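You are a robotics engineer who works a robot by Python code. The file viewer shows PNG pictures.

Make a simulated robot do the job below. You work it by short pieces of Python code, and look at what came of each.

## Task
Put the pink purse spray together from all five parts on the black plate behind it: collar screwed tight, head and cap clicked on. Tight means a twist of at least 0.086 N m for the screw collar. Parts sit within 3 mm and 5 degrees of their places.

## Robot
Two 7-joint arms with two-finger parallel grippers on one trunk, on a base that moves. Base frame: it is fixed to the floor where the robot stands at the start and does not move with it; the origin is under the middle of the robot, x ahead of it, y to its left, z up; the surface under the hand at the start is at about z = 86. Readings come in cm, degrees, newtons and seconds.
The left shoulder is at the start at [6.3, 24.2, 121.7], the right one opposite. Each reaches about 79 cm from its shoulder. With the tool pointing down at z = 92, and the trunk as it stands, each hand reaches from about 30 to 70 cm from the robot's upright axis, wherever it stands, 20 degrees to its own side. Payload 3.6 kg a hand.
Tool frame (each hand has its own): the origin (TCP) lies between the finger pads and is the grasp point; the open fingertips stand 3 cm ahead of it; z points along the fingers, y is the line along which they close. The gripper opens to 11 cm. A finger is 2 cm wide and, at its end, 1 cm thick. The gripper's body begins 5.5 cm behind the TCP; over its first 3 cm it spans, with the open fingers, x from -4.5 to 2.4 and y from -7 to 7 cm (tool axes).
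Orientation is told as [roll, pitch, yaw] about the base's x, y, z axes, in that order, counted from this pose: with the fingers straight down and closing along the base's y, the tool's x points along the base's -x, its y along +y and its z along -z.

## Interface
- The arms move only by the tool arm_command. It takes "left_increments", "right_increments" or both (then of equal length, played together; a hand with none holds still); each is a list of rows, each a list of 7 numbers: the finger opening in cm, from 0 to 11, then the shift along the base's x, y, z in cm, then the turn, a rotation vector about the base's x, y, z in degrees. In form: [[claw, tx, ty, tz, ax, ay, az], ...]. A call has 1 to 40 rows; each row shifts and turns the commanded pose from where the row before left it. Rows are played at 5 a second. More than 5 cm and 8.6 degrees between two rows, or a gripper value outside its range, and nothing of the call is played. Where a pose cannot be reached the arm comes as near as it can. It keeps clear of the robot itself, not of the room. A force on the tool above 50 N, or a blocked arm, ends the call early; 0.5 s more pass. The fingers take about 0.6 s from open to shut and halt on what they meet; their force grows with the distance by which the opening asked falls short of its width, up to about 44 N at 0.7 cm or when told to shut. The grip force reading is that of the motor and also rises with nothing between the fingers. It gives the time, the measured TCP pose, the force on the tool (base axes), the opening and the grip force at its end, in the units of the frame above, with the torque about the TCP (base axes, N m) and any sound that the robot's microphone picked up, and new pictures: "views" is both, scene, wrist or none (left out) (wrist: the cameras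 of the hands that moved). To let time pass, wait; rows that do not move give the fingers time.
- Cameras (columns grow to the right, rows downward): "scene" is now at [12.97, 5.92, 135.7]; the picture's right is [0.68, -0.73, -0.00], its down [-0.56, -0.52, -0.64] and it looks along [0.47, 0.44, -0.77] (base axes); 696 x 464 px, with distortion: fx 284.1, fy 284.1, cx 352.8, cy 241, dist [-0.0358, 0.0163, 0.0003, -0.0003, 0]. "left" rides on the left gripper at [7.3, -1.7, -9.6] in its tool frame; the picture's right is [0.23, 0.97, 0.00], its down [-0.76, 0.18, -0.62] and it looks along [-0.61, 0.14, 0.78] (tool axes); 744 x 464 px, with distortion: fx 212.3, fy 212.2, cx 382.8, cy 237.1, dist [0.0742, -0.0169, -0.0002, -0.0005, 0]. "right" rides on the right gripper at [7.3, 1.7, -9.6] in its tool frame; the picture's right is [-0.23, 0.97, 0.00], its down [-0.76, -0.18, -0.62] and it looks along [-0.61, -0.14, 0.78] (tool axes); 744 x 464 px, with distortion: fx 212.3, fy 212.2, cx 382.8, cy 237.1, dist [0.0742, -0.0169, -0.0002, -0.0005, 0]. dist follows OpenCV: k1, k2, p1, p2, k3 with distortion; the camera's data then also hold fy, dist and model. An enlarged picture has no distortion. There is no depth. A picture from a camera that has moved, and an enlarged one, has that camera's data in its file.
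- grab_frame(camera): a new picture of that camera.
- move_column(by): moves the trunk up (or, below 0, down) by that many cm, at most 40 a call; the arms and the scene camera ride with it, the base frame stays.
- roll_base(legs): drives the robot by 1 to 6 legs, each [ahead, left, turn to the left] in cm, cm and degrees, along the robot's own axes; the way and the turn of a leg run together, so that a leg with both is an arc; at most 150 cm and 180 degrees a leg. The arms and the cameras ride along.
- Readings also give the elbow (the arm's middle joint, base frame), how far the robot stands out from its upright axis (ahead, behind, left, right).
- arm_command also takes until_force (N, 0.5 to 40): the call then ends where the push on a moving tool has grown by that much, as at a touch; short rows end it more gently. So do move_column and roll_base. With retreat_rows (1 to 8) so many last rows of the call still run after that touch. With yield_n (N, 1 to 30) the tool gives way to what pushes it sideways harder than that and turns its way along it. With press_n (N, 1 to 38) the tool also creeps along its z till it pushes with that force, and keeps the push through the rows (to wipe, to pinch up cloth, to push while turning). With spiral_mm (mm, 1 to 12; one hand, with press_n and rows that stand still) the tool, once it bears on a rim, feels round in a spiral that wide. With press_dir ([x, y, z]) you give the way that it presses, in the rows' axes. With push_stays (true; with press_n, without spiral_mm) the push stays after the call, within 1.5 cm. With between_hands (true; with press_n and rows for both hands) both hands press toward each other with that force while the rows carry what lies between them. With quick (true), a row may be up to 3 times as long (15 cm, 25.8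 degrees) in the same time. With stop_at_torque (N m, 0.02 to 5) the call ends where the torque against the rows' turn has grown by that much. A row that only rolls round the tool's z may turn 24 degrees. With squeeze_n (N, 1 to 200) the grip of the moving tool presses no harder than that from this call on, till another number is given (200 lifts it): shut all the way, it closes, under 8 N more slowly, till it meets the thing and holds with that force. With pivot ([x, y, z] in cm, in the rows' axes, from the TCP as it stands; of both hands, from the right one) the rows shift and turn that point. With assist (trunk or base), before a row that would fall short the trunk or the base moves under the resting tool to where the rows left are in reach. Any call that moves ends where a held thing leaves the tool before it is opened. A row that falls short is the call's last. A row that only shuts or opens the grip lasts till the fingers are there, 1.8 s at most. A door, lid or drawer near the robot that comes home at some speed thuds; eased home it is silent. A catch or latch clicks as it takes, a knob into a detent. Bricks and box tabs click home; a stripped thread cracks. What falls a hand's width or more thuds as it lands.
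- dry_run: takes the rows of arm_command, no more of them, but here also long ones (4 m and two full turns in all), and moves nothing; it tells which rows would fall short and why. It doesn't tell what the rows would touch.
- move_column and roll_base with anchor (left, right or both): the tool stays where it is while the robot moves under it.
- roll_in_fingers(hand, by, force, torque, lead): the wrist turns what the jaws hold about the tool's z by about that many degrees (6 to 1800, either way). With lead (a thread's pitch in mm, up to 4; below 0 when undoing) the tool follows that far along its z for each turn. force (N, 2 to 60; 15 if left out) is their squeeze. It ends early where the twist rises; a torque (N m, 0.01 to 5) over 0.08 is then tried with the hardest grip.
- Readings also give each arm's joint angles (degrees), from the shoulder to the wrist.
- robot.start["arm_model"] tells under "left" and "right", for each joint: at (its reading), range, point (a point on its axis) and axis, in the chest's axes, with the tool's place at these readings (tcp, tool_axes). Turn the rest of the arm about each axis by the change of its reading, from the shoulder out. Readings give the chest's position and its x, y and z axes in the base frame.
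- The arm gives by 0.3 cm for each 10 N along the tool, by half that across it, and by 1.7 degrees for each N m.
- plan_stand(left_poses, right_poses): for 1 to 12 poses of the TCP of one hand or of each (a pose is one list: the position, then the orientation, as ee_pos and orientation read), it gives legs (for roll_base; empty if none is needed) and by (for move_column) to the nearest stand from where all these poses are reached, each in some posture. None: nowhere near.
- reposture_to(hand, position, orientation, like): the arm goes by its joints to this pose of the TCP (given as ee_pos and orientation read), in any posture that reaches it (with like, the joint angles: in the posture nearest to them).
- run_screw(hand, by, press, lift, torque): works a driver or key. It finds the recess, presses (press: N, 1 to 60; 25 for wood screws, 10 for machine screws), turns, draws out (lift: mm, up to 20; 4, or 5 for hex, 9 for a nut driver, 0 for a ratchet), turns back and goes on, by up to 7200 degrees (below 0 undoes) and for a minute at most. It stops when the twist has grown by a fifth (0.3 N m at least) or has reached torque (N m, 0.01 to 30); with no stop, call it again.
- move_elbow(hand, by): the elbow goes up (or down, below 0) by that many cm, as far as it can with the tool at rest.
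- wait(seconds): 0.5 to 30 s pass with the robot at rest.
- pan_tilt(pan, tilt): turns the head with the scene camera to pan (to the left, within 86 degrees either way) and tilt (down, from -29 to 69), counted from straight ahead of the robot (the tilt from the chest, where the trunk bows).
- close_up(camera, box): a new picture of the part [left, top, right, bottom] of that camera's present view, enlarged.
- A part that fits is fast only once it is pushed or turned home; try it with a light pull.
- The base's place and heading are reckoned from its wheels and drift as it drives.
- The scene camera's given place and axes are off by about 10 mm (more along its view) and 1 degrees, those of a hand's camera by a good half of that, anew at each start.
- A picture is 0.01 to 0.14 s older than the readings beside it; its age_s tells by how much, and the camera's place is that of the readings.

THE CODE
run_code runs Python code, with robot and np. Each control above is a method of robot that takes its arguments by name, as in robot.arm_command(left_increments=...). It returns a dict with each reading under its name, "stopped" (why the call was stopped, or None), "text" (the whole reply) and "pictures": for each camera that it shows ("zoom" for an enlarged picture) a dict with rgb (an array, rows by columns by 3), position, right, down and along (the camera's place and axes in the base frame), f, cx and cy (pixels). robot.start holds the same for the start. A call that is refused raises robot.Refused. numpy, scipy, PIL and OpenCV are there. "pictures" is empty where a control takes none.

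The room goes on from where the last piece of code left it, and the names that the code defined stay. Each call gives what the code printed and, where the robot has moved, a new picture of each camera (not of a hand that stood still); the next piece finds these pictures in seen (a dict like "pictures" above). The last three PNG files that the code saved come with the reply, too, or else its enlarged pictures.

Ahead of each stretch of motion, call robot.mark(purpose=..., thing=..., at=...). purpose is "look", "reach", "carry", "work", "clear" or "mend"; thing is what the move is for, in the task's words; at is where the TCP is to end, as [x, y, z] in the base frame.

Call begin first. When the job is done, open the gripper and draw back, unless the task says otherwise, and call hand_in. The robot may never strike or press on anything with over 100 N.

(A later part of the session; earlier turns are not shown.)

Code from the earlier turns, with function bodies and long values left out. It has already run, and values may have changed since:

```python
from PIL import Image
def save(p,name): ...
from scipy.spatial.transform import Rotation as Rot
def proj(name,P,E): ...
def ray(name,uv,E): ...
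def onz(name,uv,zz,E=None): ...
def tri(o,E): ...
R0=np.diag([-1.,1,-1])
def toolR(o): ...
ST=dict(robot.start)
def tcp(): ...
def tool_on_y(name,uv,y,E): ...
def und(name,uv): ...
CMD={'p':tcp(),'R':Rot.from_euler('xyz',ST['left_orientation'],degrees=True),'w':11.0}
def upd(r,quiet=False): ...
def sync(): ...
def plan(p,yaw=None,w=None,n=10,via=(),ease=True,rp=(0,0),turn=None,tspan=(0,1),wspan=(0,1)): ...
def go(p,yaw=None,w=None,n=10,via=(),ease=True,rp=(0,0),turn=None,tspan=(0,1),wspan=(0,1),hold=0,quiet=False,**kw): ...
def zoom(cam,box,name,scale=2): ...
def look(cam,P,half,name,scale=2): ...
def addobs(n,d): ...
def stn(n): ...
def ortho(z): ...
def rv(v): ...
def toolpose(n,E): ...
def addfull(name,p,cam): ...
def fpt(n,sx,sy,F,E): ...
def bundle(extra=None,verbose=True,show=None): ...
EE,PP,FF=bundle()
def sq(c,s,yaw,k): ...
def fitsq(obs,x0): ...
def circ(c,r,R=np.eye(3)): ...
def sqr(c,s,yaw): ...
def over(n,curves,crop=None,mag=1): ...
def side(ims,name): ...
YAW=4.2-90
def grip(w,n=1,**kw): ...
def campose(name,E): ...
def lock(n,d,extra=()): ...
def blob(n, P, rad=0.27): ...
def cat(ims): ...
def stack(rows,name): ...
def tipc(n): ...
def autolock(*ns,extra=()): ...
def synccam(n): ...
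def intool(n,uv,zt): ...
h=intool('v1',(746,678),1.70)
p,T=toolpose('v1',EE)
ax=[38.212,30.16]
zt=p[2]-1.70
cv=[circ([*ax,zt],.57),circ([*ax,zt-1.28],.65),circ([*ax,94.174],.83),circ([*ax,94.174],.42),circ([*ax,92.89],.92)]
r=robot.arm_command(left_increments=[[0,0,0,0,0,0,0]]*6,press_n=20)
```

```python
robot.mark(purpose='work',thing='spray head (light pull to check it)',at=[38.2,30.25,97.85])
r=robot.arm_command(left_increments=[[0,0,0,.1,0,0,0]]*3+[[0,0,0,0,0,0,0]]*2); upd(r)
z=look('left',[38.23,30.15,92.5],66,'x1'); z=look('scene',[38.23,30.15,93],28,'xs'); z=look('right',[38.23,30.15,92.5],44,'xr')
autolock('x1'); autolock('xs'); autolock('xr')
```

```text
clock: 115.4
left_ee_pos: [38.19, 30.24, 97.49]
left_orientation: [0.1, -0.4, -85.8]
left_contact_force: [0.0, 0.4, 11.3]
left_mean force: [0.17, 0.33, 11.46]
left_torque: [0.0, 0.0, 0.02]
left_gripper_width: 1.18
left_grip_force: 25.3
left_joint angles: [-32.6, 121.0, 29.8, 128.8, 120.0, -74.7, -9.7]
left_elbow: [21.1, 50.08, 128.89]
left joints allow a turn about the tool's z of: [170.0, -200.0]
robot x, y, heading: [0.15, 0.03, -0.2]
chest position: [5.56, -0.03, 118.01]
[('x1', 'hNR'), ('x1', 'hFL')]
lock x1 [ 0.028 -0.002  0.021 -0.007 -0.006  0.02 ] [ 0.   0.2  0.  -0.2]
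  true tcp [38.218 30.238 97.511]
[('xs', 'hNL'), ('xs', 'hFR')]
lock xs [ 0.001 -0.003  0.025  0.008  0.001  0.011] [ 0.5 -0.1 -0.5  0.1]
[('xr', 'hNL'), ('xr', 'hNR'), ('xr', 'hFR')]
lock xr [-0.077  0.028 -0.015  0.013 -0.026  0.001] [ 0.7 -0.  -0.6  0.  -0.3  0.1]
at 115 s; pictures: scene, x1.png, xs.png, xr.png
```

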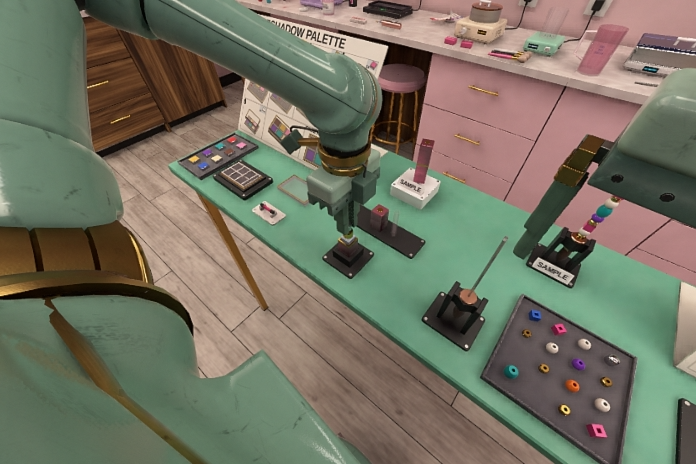

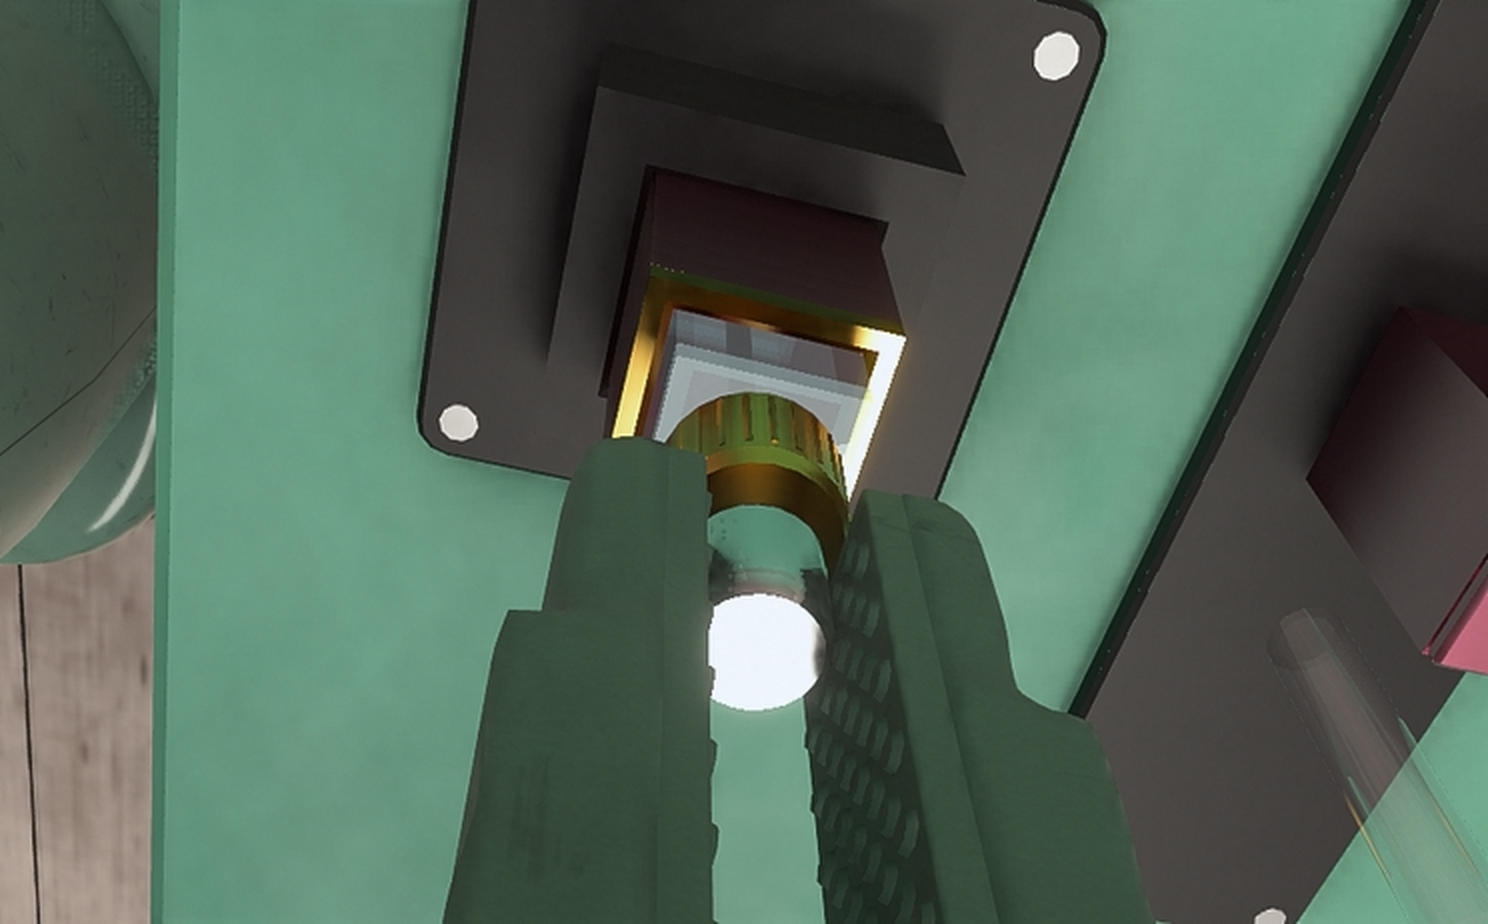

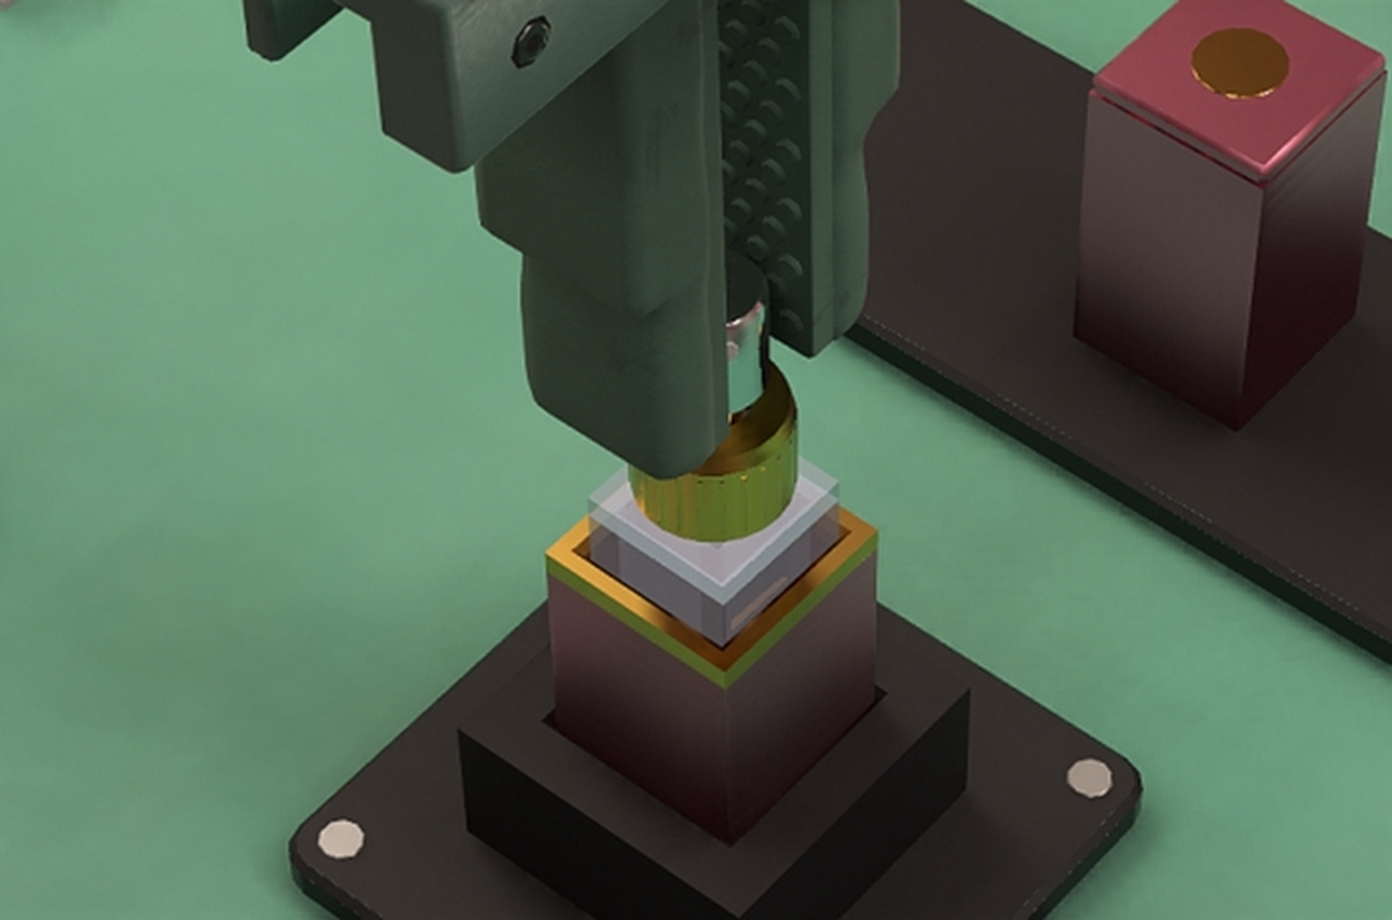

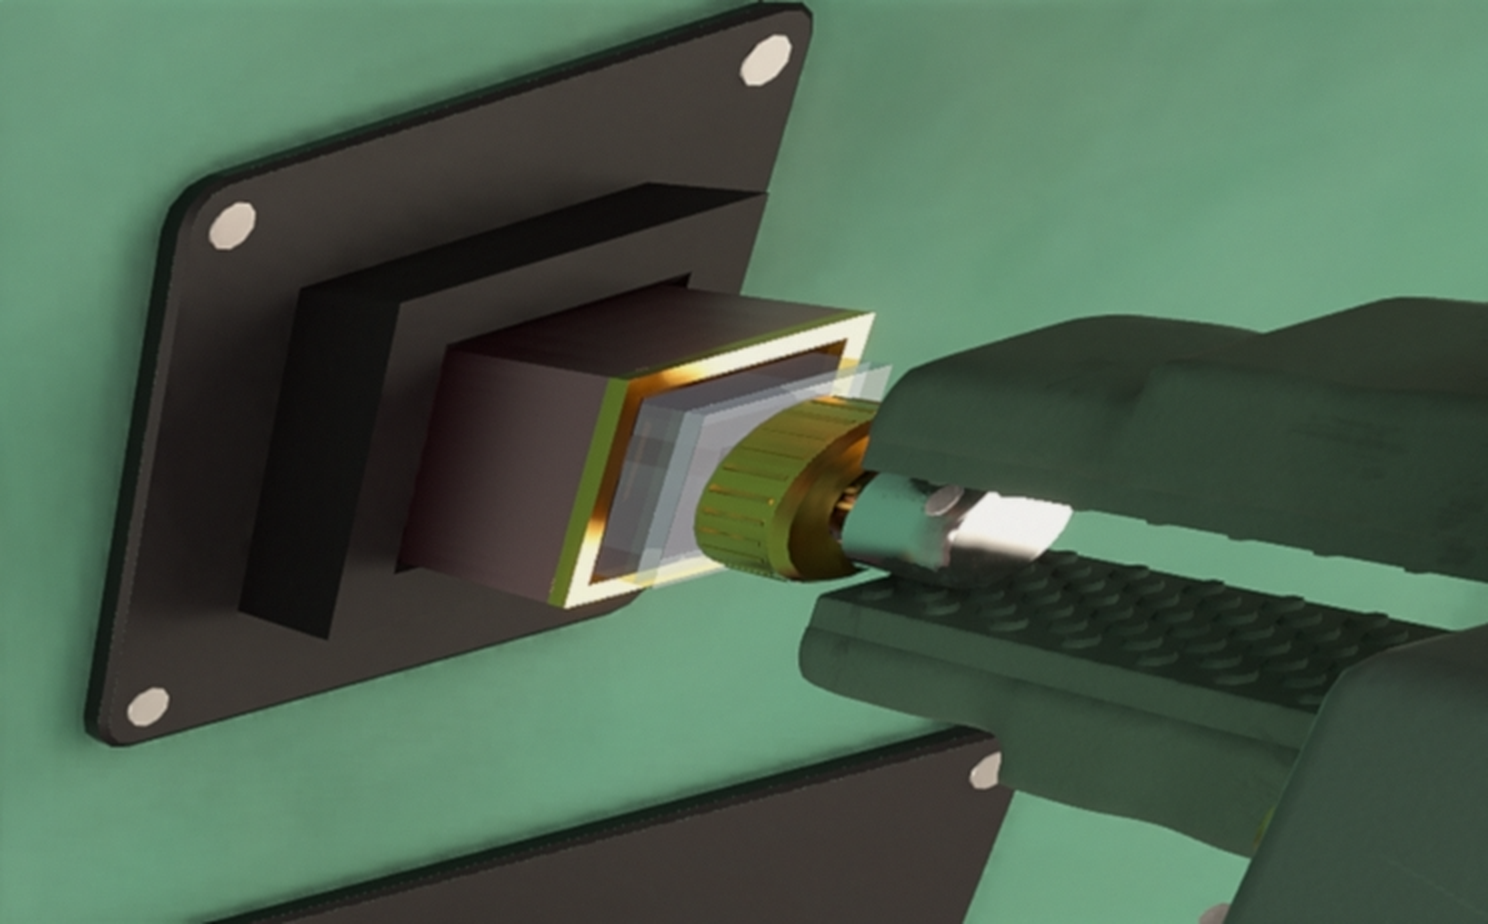

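```python
r=robot.arm_command(left_increments=[[0,0,0,d,0,0,0] for d in (.25,.25,.15,.1)]+[[0,0,0,0,0,0,0]]*2); upd(r)
z=look('left',[38.23,30.15,92.5],66,'y1'); z=look('scene',[38.23,30.15,93],28,'ys'); z=look('right',[38.23,30.15,92.5],44,'yr')
autolock('y1'); autolock('ys'); autolock('yr')
```

```text
clock: 116.7
left_ee_pos: [38.19, 30.27, 97.88]
left_orientation: [-0.1, -0.5, -85.8]
left_contact_force: [-0.8, -0.7, -0.5]
left_mean force: [0.13, -0.27, -0.04]
left_torque: [0.0, 0.01, -0.02]
left_gripper_width: 1.18
left_grip_force: 25.8
left_joint angles: [-31.9, 121.1, 29.7, 128.9, 120.9, -75.2, -9.8]
left_elbow: [20.76, 50.06, 128.93]
left joints allow a turn about the tool's z of: [170.0, -200.0]
robot x, y, heading: [0.15, 0.03, -0.2]
chest position: [5.62, 0.01, 117.92]
[('y1', 'hNR'), ('y1', 'hFL')]
lock y1 [ 0.     0.055 -0.066  0.023 -0.001  0.018] [ 0.4 -0.1 -0.3 -0.1]
  true tcp [38.19  30.325 97.814]
[('ys', 'hNL'), ('ys', 'hFR')]
lock ys [-0.001 -0.004  0.024  0.01  -0.003  0.007] [ 0.4 -0.1 -0.4  0.1]
[('yr', 'hNL'), ('yr', 'hNR'), ('yr', 'hFR'), ('yr', 'pNL')]
lock yr [-0.078  0.023  0.03  -0.036 -0.027 -0.053] [ 0.4 -0.  -0.6  0.3 -0.2 -0.2  0.1 -0. ]
at 117 s; pictures: scene, y1.png, ys.png, yr.png
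```

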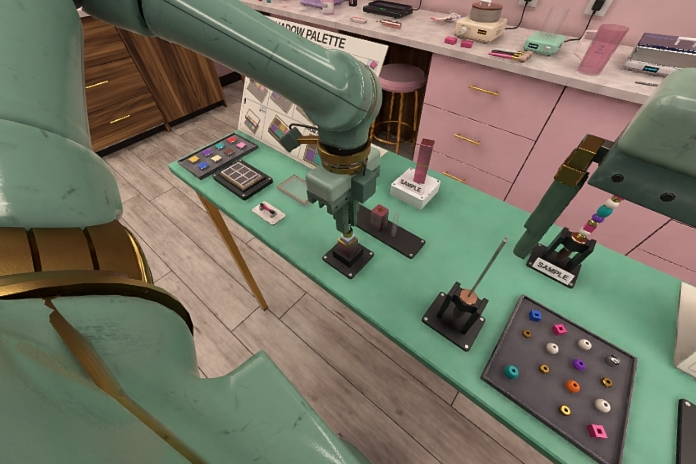

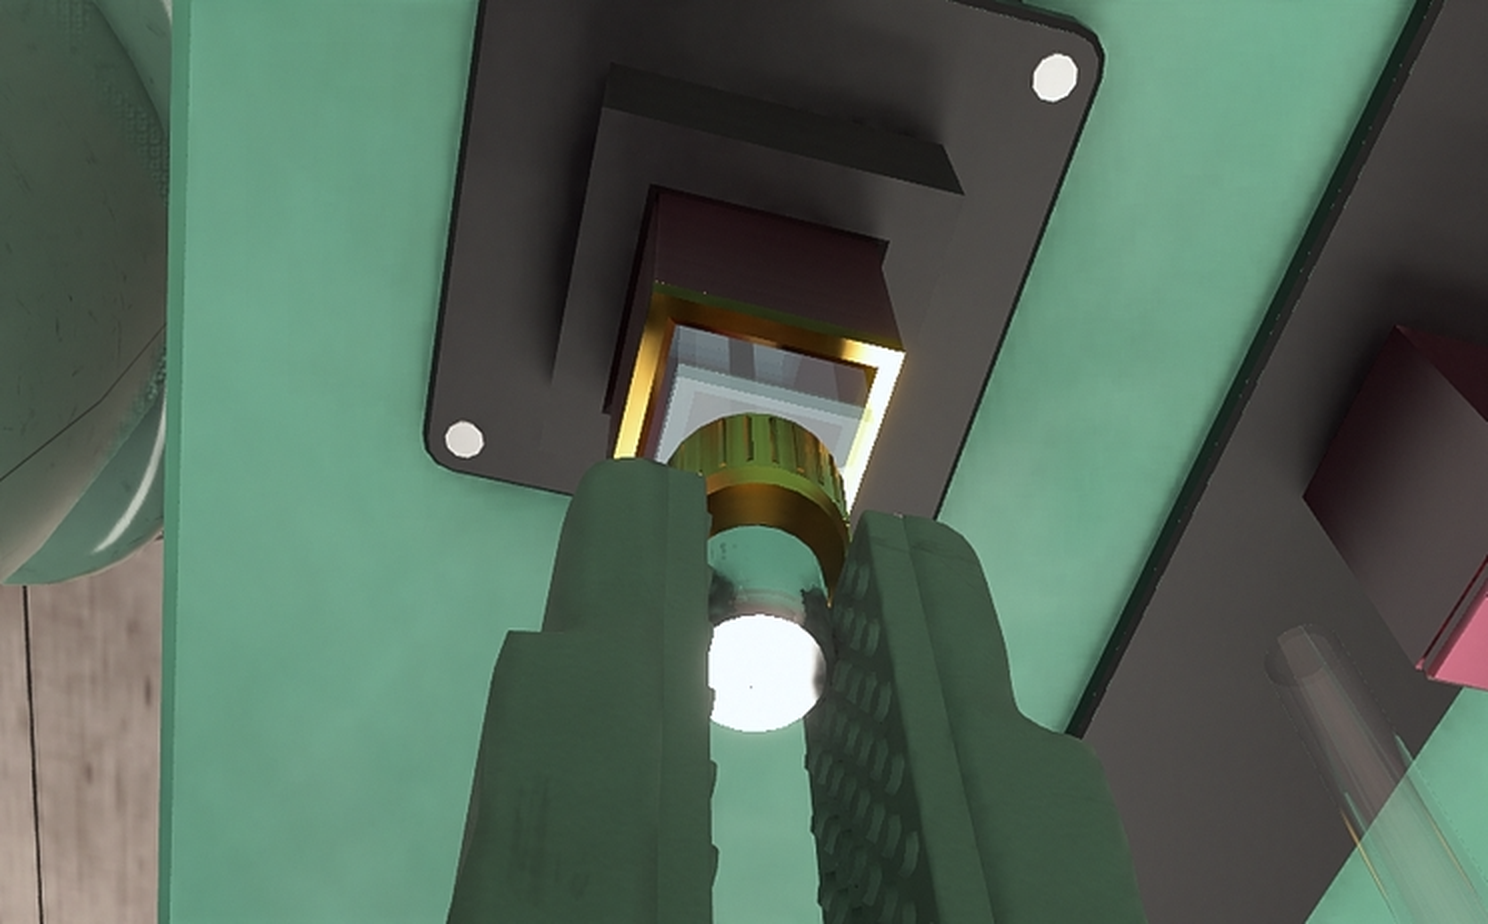

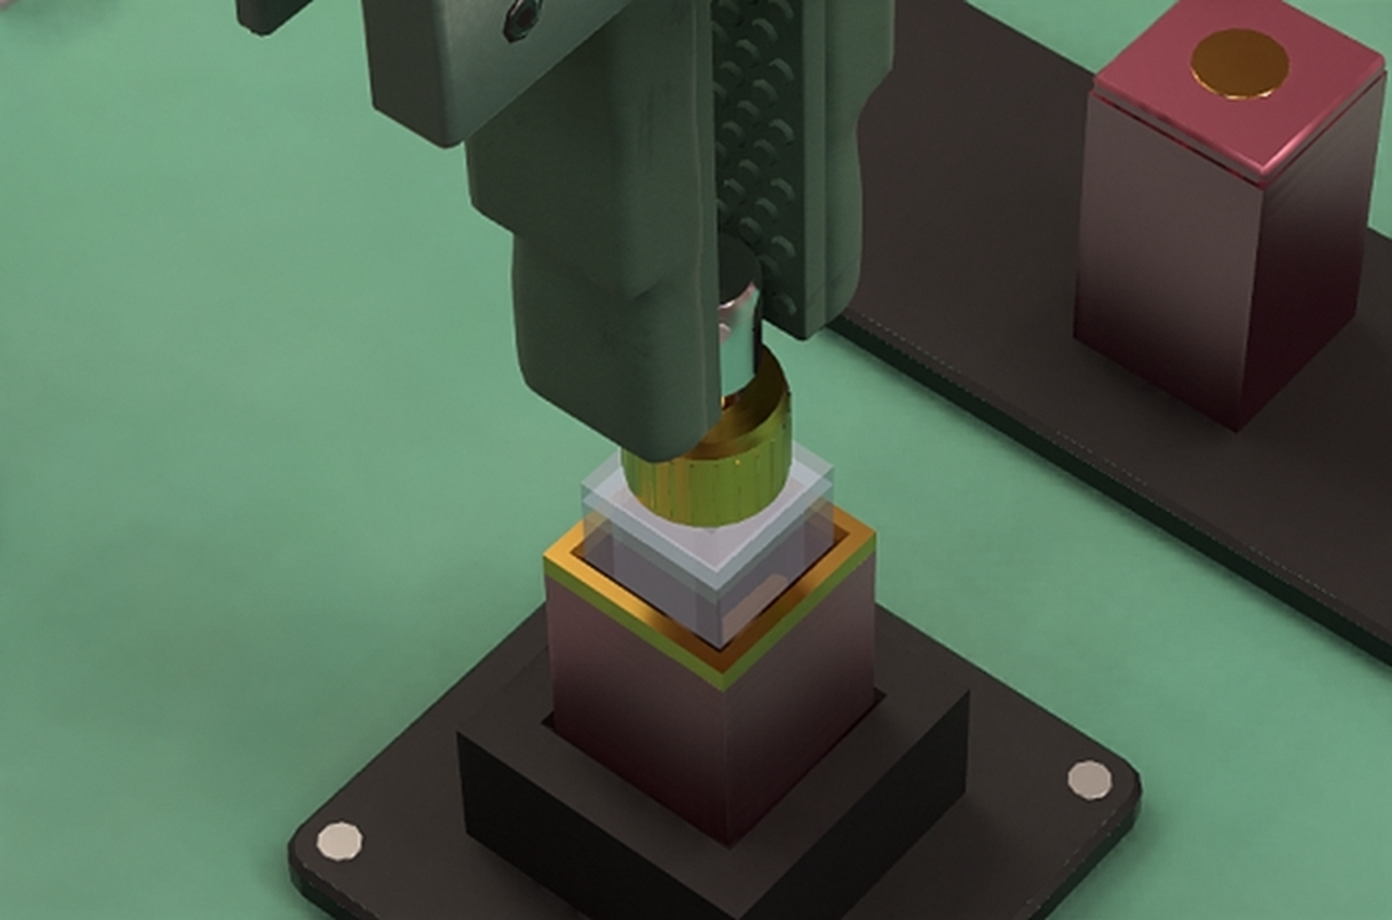

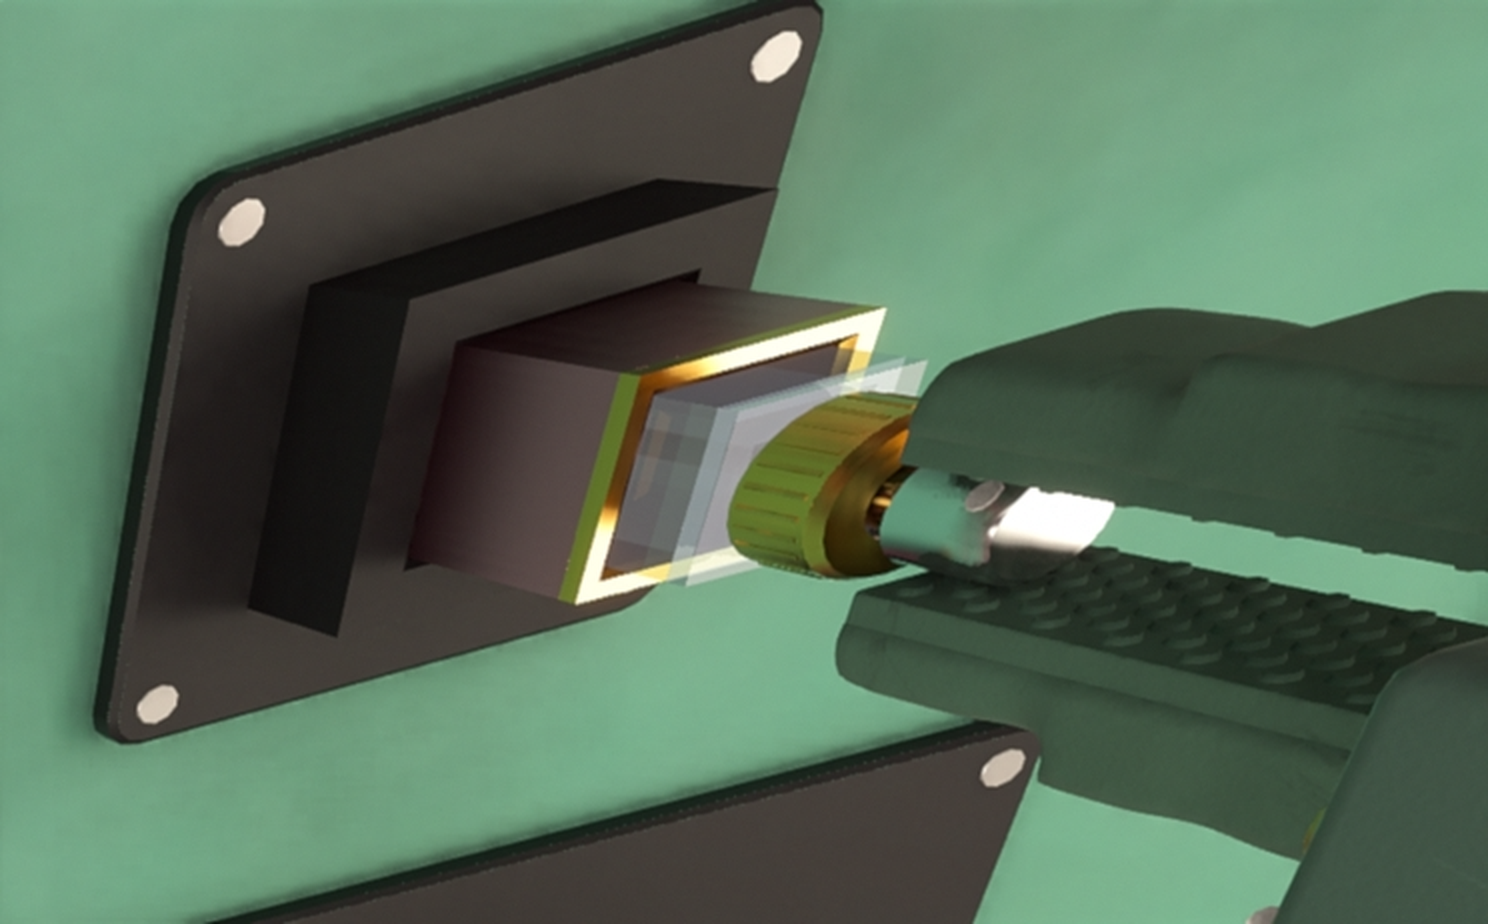

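```python
synccam('y1')
robot.mark(purpose='work',thing='vial back down in the case',at=[38.2,30.3,97.48])
r=go(CMD['p']+np.array([0.01,-0.01,-.36]),n=3,hold=1)
robot.mark(purpose='clear',thing='spray head',at=[38.3,30.3,99.3])
r=robot.arm_command(left_increments=[[2.8,0,0,0,0,0,0]]); upd(r,True); CMD['w']=2.8
robot.mark(purpose='reach',thing='pink cap',at=[48.2,30.86,92.2])
args=dict(p=[48.2,30.86,92.2],yaw=YAW-.1,w=4.2,n=15,via=[[38.3,30.3,99.2],[42,30.5,99.9],[47.2,30.8,97.6],[48.18,30.86,95.0]],wspan=(0,.4),tspan=(.2,.8))
rows,*_=plan(**args); t=robot.dry_run(left_increments=rows)['text']; print(t)
if 'every row' in t:
    r=go(**args)
    z=look('left',[48.2,30.86,90],66,'A1'); z=look('left',[45,37,87],70,'A2'); z=look('scene',[41,31,92],32,'As'); z=look('right',[38.23,30.15,92.5],44,'Ar')
    autolock('A1','A2'); autolock('As'); autolock('Ar')
    Image.open('A1.png').save('A1b.png')
```

```text
clock: 117.6
left_ee_pos: [38.23, 30.27, 97.57]
left_orientation: [-0.1, -0.5, -85.8]
left_contact_force: [-1.0, -1.1, 0.4]
left_torque: [-0.01, 0.0, 0.02]
left_gripper_width: 1.18
left_grip_force: 26.0
left_joint angles: [-32.4, 121.2, 29.7, 128.9, 120.4, -74.7, -9.7]
left_elbow: [20.82, 50.07, 129.0]
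left joints allow a turn about the tool's z of: [170.0, -200.0]
robot x, y, heading: [0.15, 0.03, -0.2]
chest position: [5.62, 0.01, 117.93]
every row is in reach
clock: 121.8
left_ee_pos: [48.24, 30.89, 92.25]
left_orientation: [-0.4, 0.2, -85.7]
left_contact_force: [0.0, 0.9, 0.3]
left_torque: [0.0, -0.03, -0.02]
left_gripper_width: 4.29
left_grip_force: 0.1
left_joint angles: [-51.9, 133.7, 36.8, 103.7, 123.1, -66.6, -24.1]
left_elbow: [28.59, 45.51, 126.64]
left joints allow a turn about the tool's z of: [150.0, -210.0]
robot x, y, heading: [0.15, 0.03, -0.2]
chest position: [5.64, 0.01, 117.9]
[('A1', 'hFR'), ('A2', 'hFL')]
lock A1 [-0.002  0.006 -0.016  0.001 -0.004 -0.012] [-0.1 -0.1  0.1  0.1]
  true tcp [48.238 30.896 92.234]
[('As', 'hNL'), ('As', 'hFR'), ('As', 'pNL'), ('As', 'pFL')]
lock As [-0.015  0.004  0.039 -0.004  0.008  0.039] [ 0.3 -0.1 -0.8  0.   0.7  0.3 -0.2 -0.3]
[('Ar', 'hNL'), ('Ar', 'hNR'), ('Ar', 'hFR'), ('Ar', 'pNL')]
lock Ar [-0.072  0.027  0.028 -0.032 -0.03  -0.053] [ 0.5 -0.1 -0.8  0.4  0.  -0.2  0.  -0. ]
at 122 s; pictures: scene, left, As.png, Ar.png, A1b.png
```

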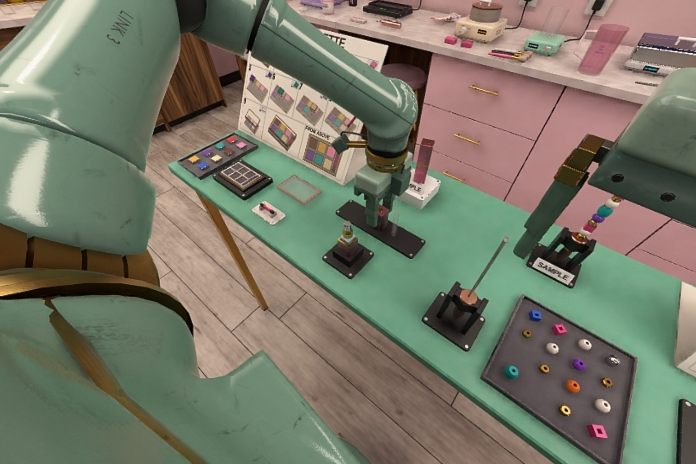

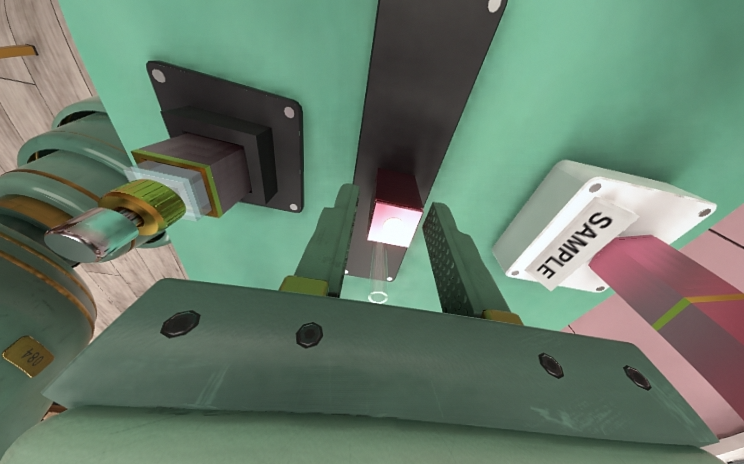

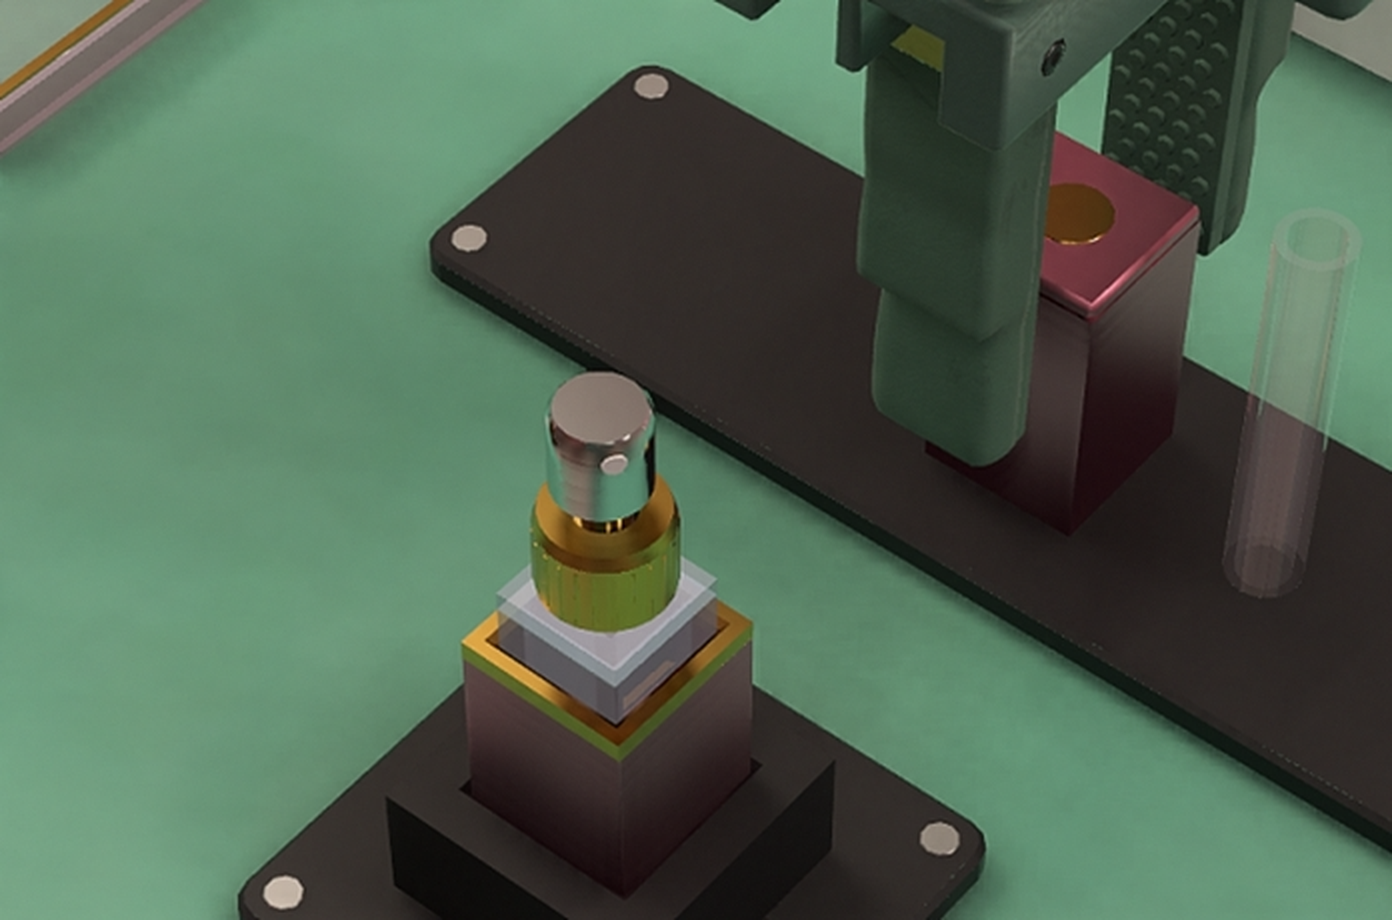

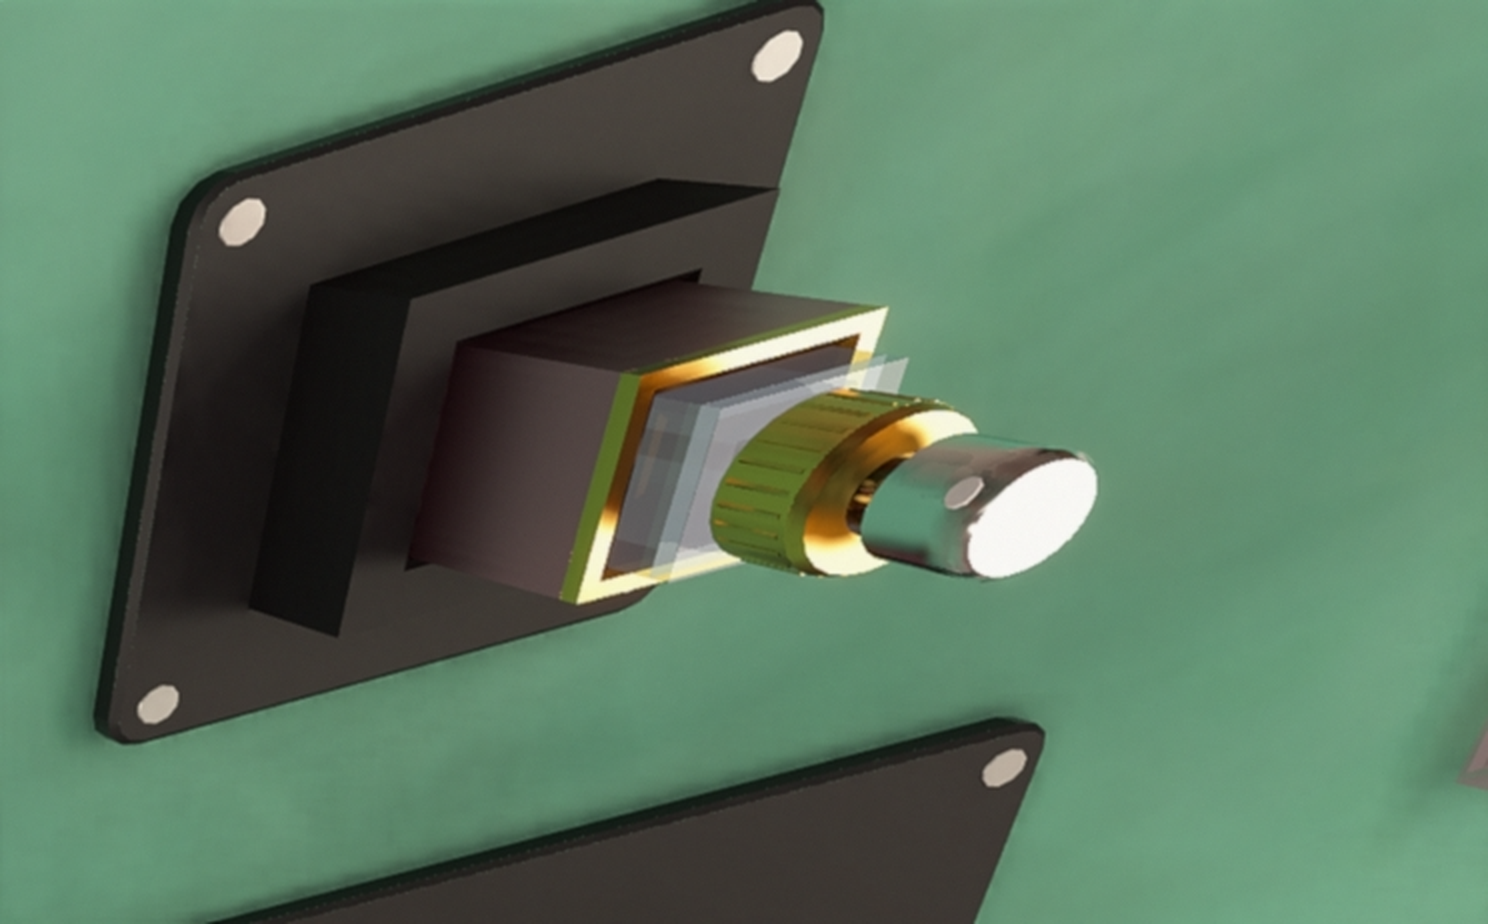

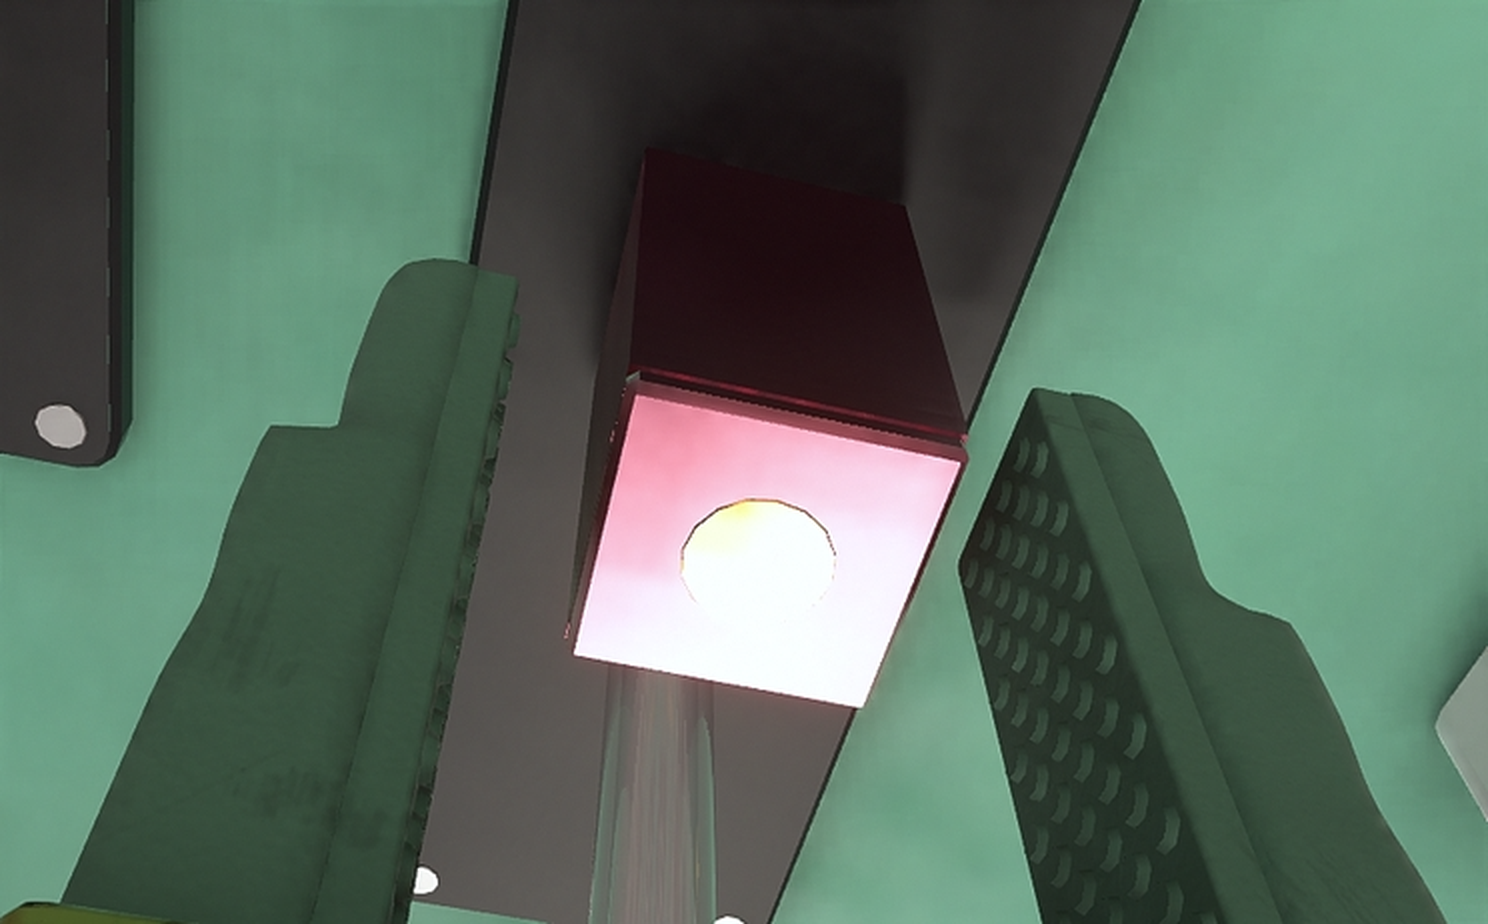

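```python
print('head top',tri({'As':(600,408),'Ar':(1033,518)},EE))
c3_=fitsq([('As','NL',(461,643)),('As','NR',(620,747)),('As','FR',(754,623)),('Ar','NL',(888,308)),('Ar','NR',(640,377)),('Ar','FR',(578,604))],[38.2,30.1,91.8,2.6,4])
v3_=fitsq([('As','NL',(496,595)),('As','FR',(718,579)),('Ar','NL',(909,358)),('Ar','NR',(722,408)),('Ar','FR',(671,582))],[38.2,30.1,92.7,1.93,4])
synccam('A1')
r=grip(0,squeeze_n=35)
if 2.3<ST['left_gripper_width']<2.7:
    robot.mark(purpose='carry',thing='pink cap onto the case',at=[38.22,30.17,97.2])
    args=dict(p=[38.22,30.17,100.0],yaw=YAW-.1,n=20,via=[[48.0,30.9,95.0],[46,30.8,99.3],[42.5,30.5,102.1],[38.9,30.2,102.3],[38.25,30.17,101.6]],tspan=(.2,.7))
    rows,*_=plan(**args); t=robot.dry_run(left_increments=rows)['text']; print(t)
    print(np.round(CMD['p']+np.cumsum(np.array(rows)[:,1:4],0),2)[8:])
    r=go(**args)
    z=look('left',[38.23,30.15,93.0],66,'B1'); z=look('scene',[38.23,30.15,93.5],30,'Bs'); z=look('right',[38.23,30.15,92.5],44,'Br')
    autolock('B1'); autolock('Bs'); autolock('Br')
```

```text
head top [38.164 30.09  96.043]
[38.212 30.109 91.856  2.6    3.687] [ 0.5 -0.7 -0.1 -0.7 -0.5 -1.5 -0.7 -1.3  0.4 -0.2 -0.9  0.1]
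[38.202 30.091 92.771  1.926  3.422] [ 0.8 -1.3 -1.  -0.7 -0.  -1.1  0.2  0.5 -1.3 -0.3]
clock: 122.5
left_ee_pos: [48.16, 30.88, 92.38]
left_orientation: [-0.4, 0.2, -85.7]
left_contact_force: [-0.1, -1.1, 2.8]
left_mean force: [0.1, -0.07, 0.18]
left_torque: [-0.04, 0.01, -0.01]
left_gripper_width: 2.53
left_grip_force: 27.1
left_joint angles: [-51.8, 133.7, 36.8, 103.5, 123.4, -66.7, -24.3]
left_elbow: [28.59, 45.51, 126.64]
left joints allow a turn about the tool's z of: [150.0, -210.0]
robot x, y, heading: [0.15, 0.03, -0.2]
chest position: [5.61, -0.02, 117.9]
every row is in reach
[[ 45.92  30.79  99.41]
 [ 44.96  30.72 100.54]
 [ 43.81  30.62 101.55]
 [ 42.6   30.51 102.09]
 [ 41.3   30.39 102.2 ]
 [ 40.    30.28 102.28]
 [ 38.99  30.2  102.3 ]
 [ 38.28  30.17 101.72]
 [ 38.23  30.17 101.05]
 [ 38.22  30.17 100.5 ]
 [ 38.22  30.17 100.13]
 [ 38.22  30.17 100.  ]]
clock: 126.8
left_ee_pos: [38.14, 30.18, 100.05]
left_orientation: [-0.1, 0.0, -86.0]
left_contact_force: [-0.3, -1.5, 0.4]
left_torque: [0.03, 0.01, -0.01]
left_gripper_width: 2.52
left_grip_force: 34.7
left_joint angles: [-27.4, 122.2, 29.3, 129.0, 125.6, -77.4, -10.4]
left_elbow: [19.99, 49.64, 130.35]
left joints allow a turn about the tool's z of: [170.0, -200.0]
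robot x, y, heading: [0.15, 0.03, -0.2]
chest position: [5.64, 0.01, 117.89]
[('B1', 'hNR'), ('B1', 'hFL')]
lock B1 [ 0.107 -0.046  0.005 -0.018 -0.053 -0.003] [ 0.2 -0.   0.   0.2]
  true tcp [ 38.247  30.134 100.055]
[('Bs', 'hNL'), ('Bs', 'hFR')]
lock Bs [ 0.002  0.004  0.015 -0.006  0.004  0.013] [ 0.3 -0.1 -0.3  0.2]
[('Br', 'hNL'), ('Br', 'hNR'), ('Br', 'hFR')]
lock Br [-0.071  0.022  0.024 -0.03  -0.034 -0.052] [ 0.5 -0.2 -0.7  0.4  0.1 -0.1]
at 127 s; pictures: scene, left, B1.png, Bs.png, Br.png
```

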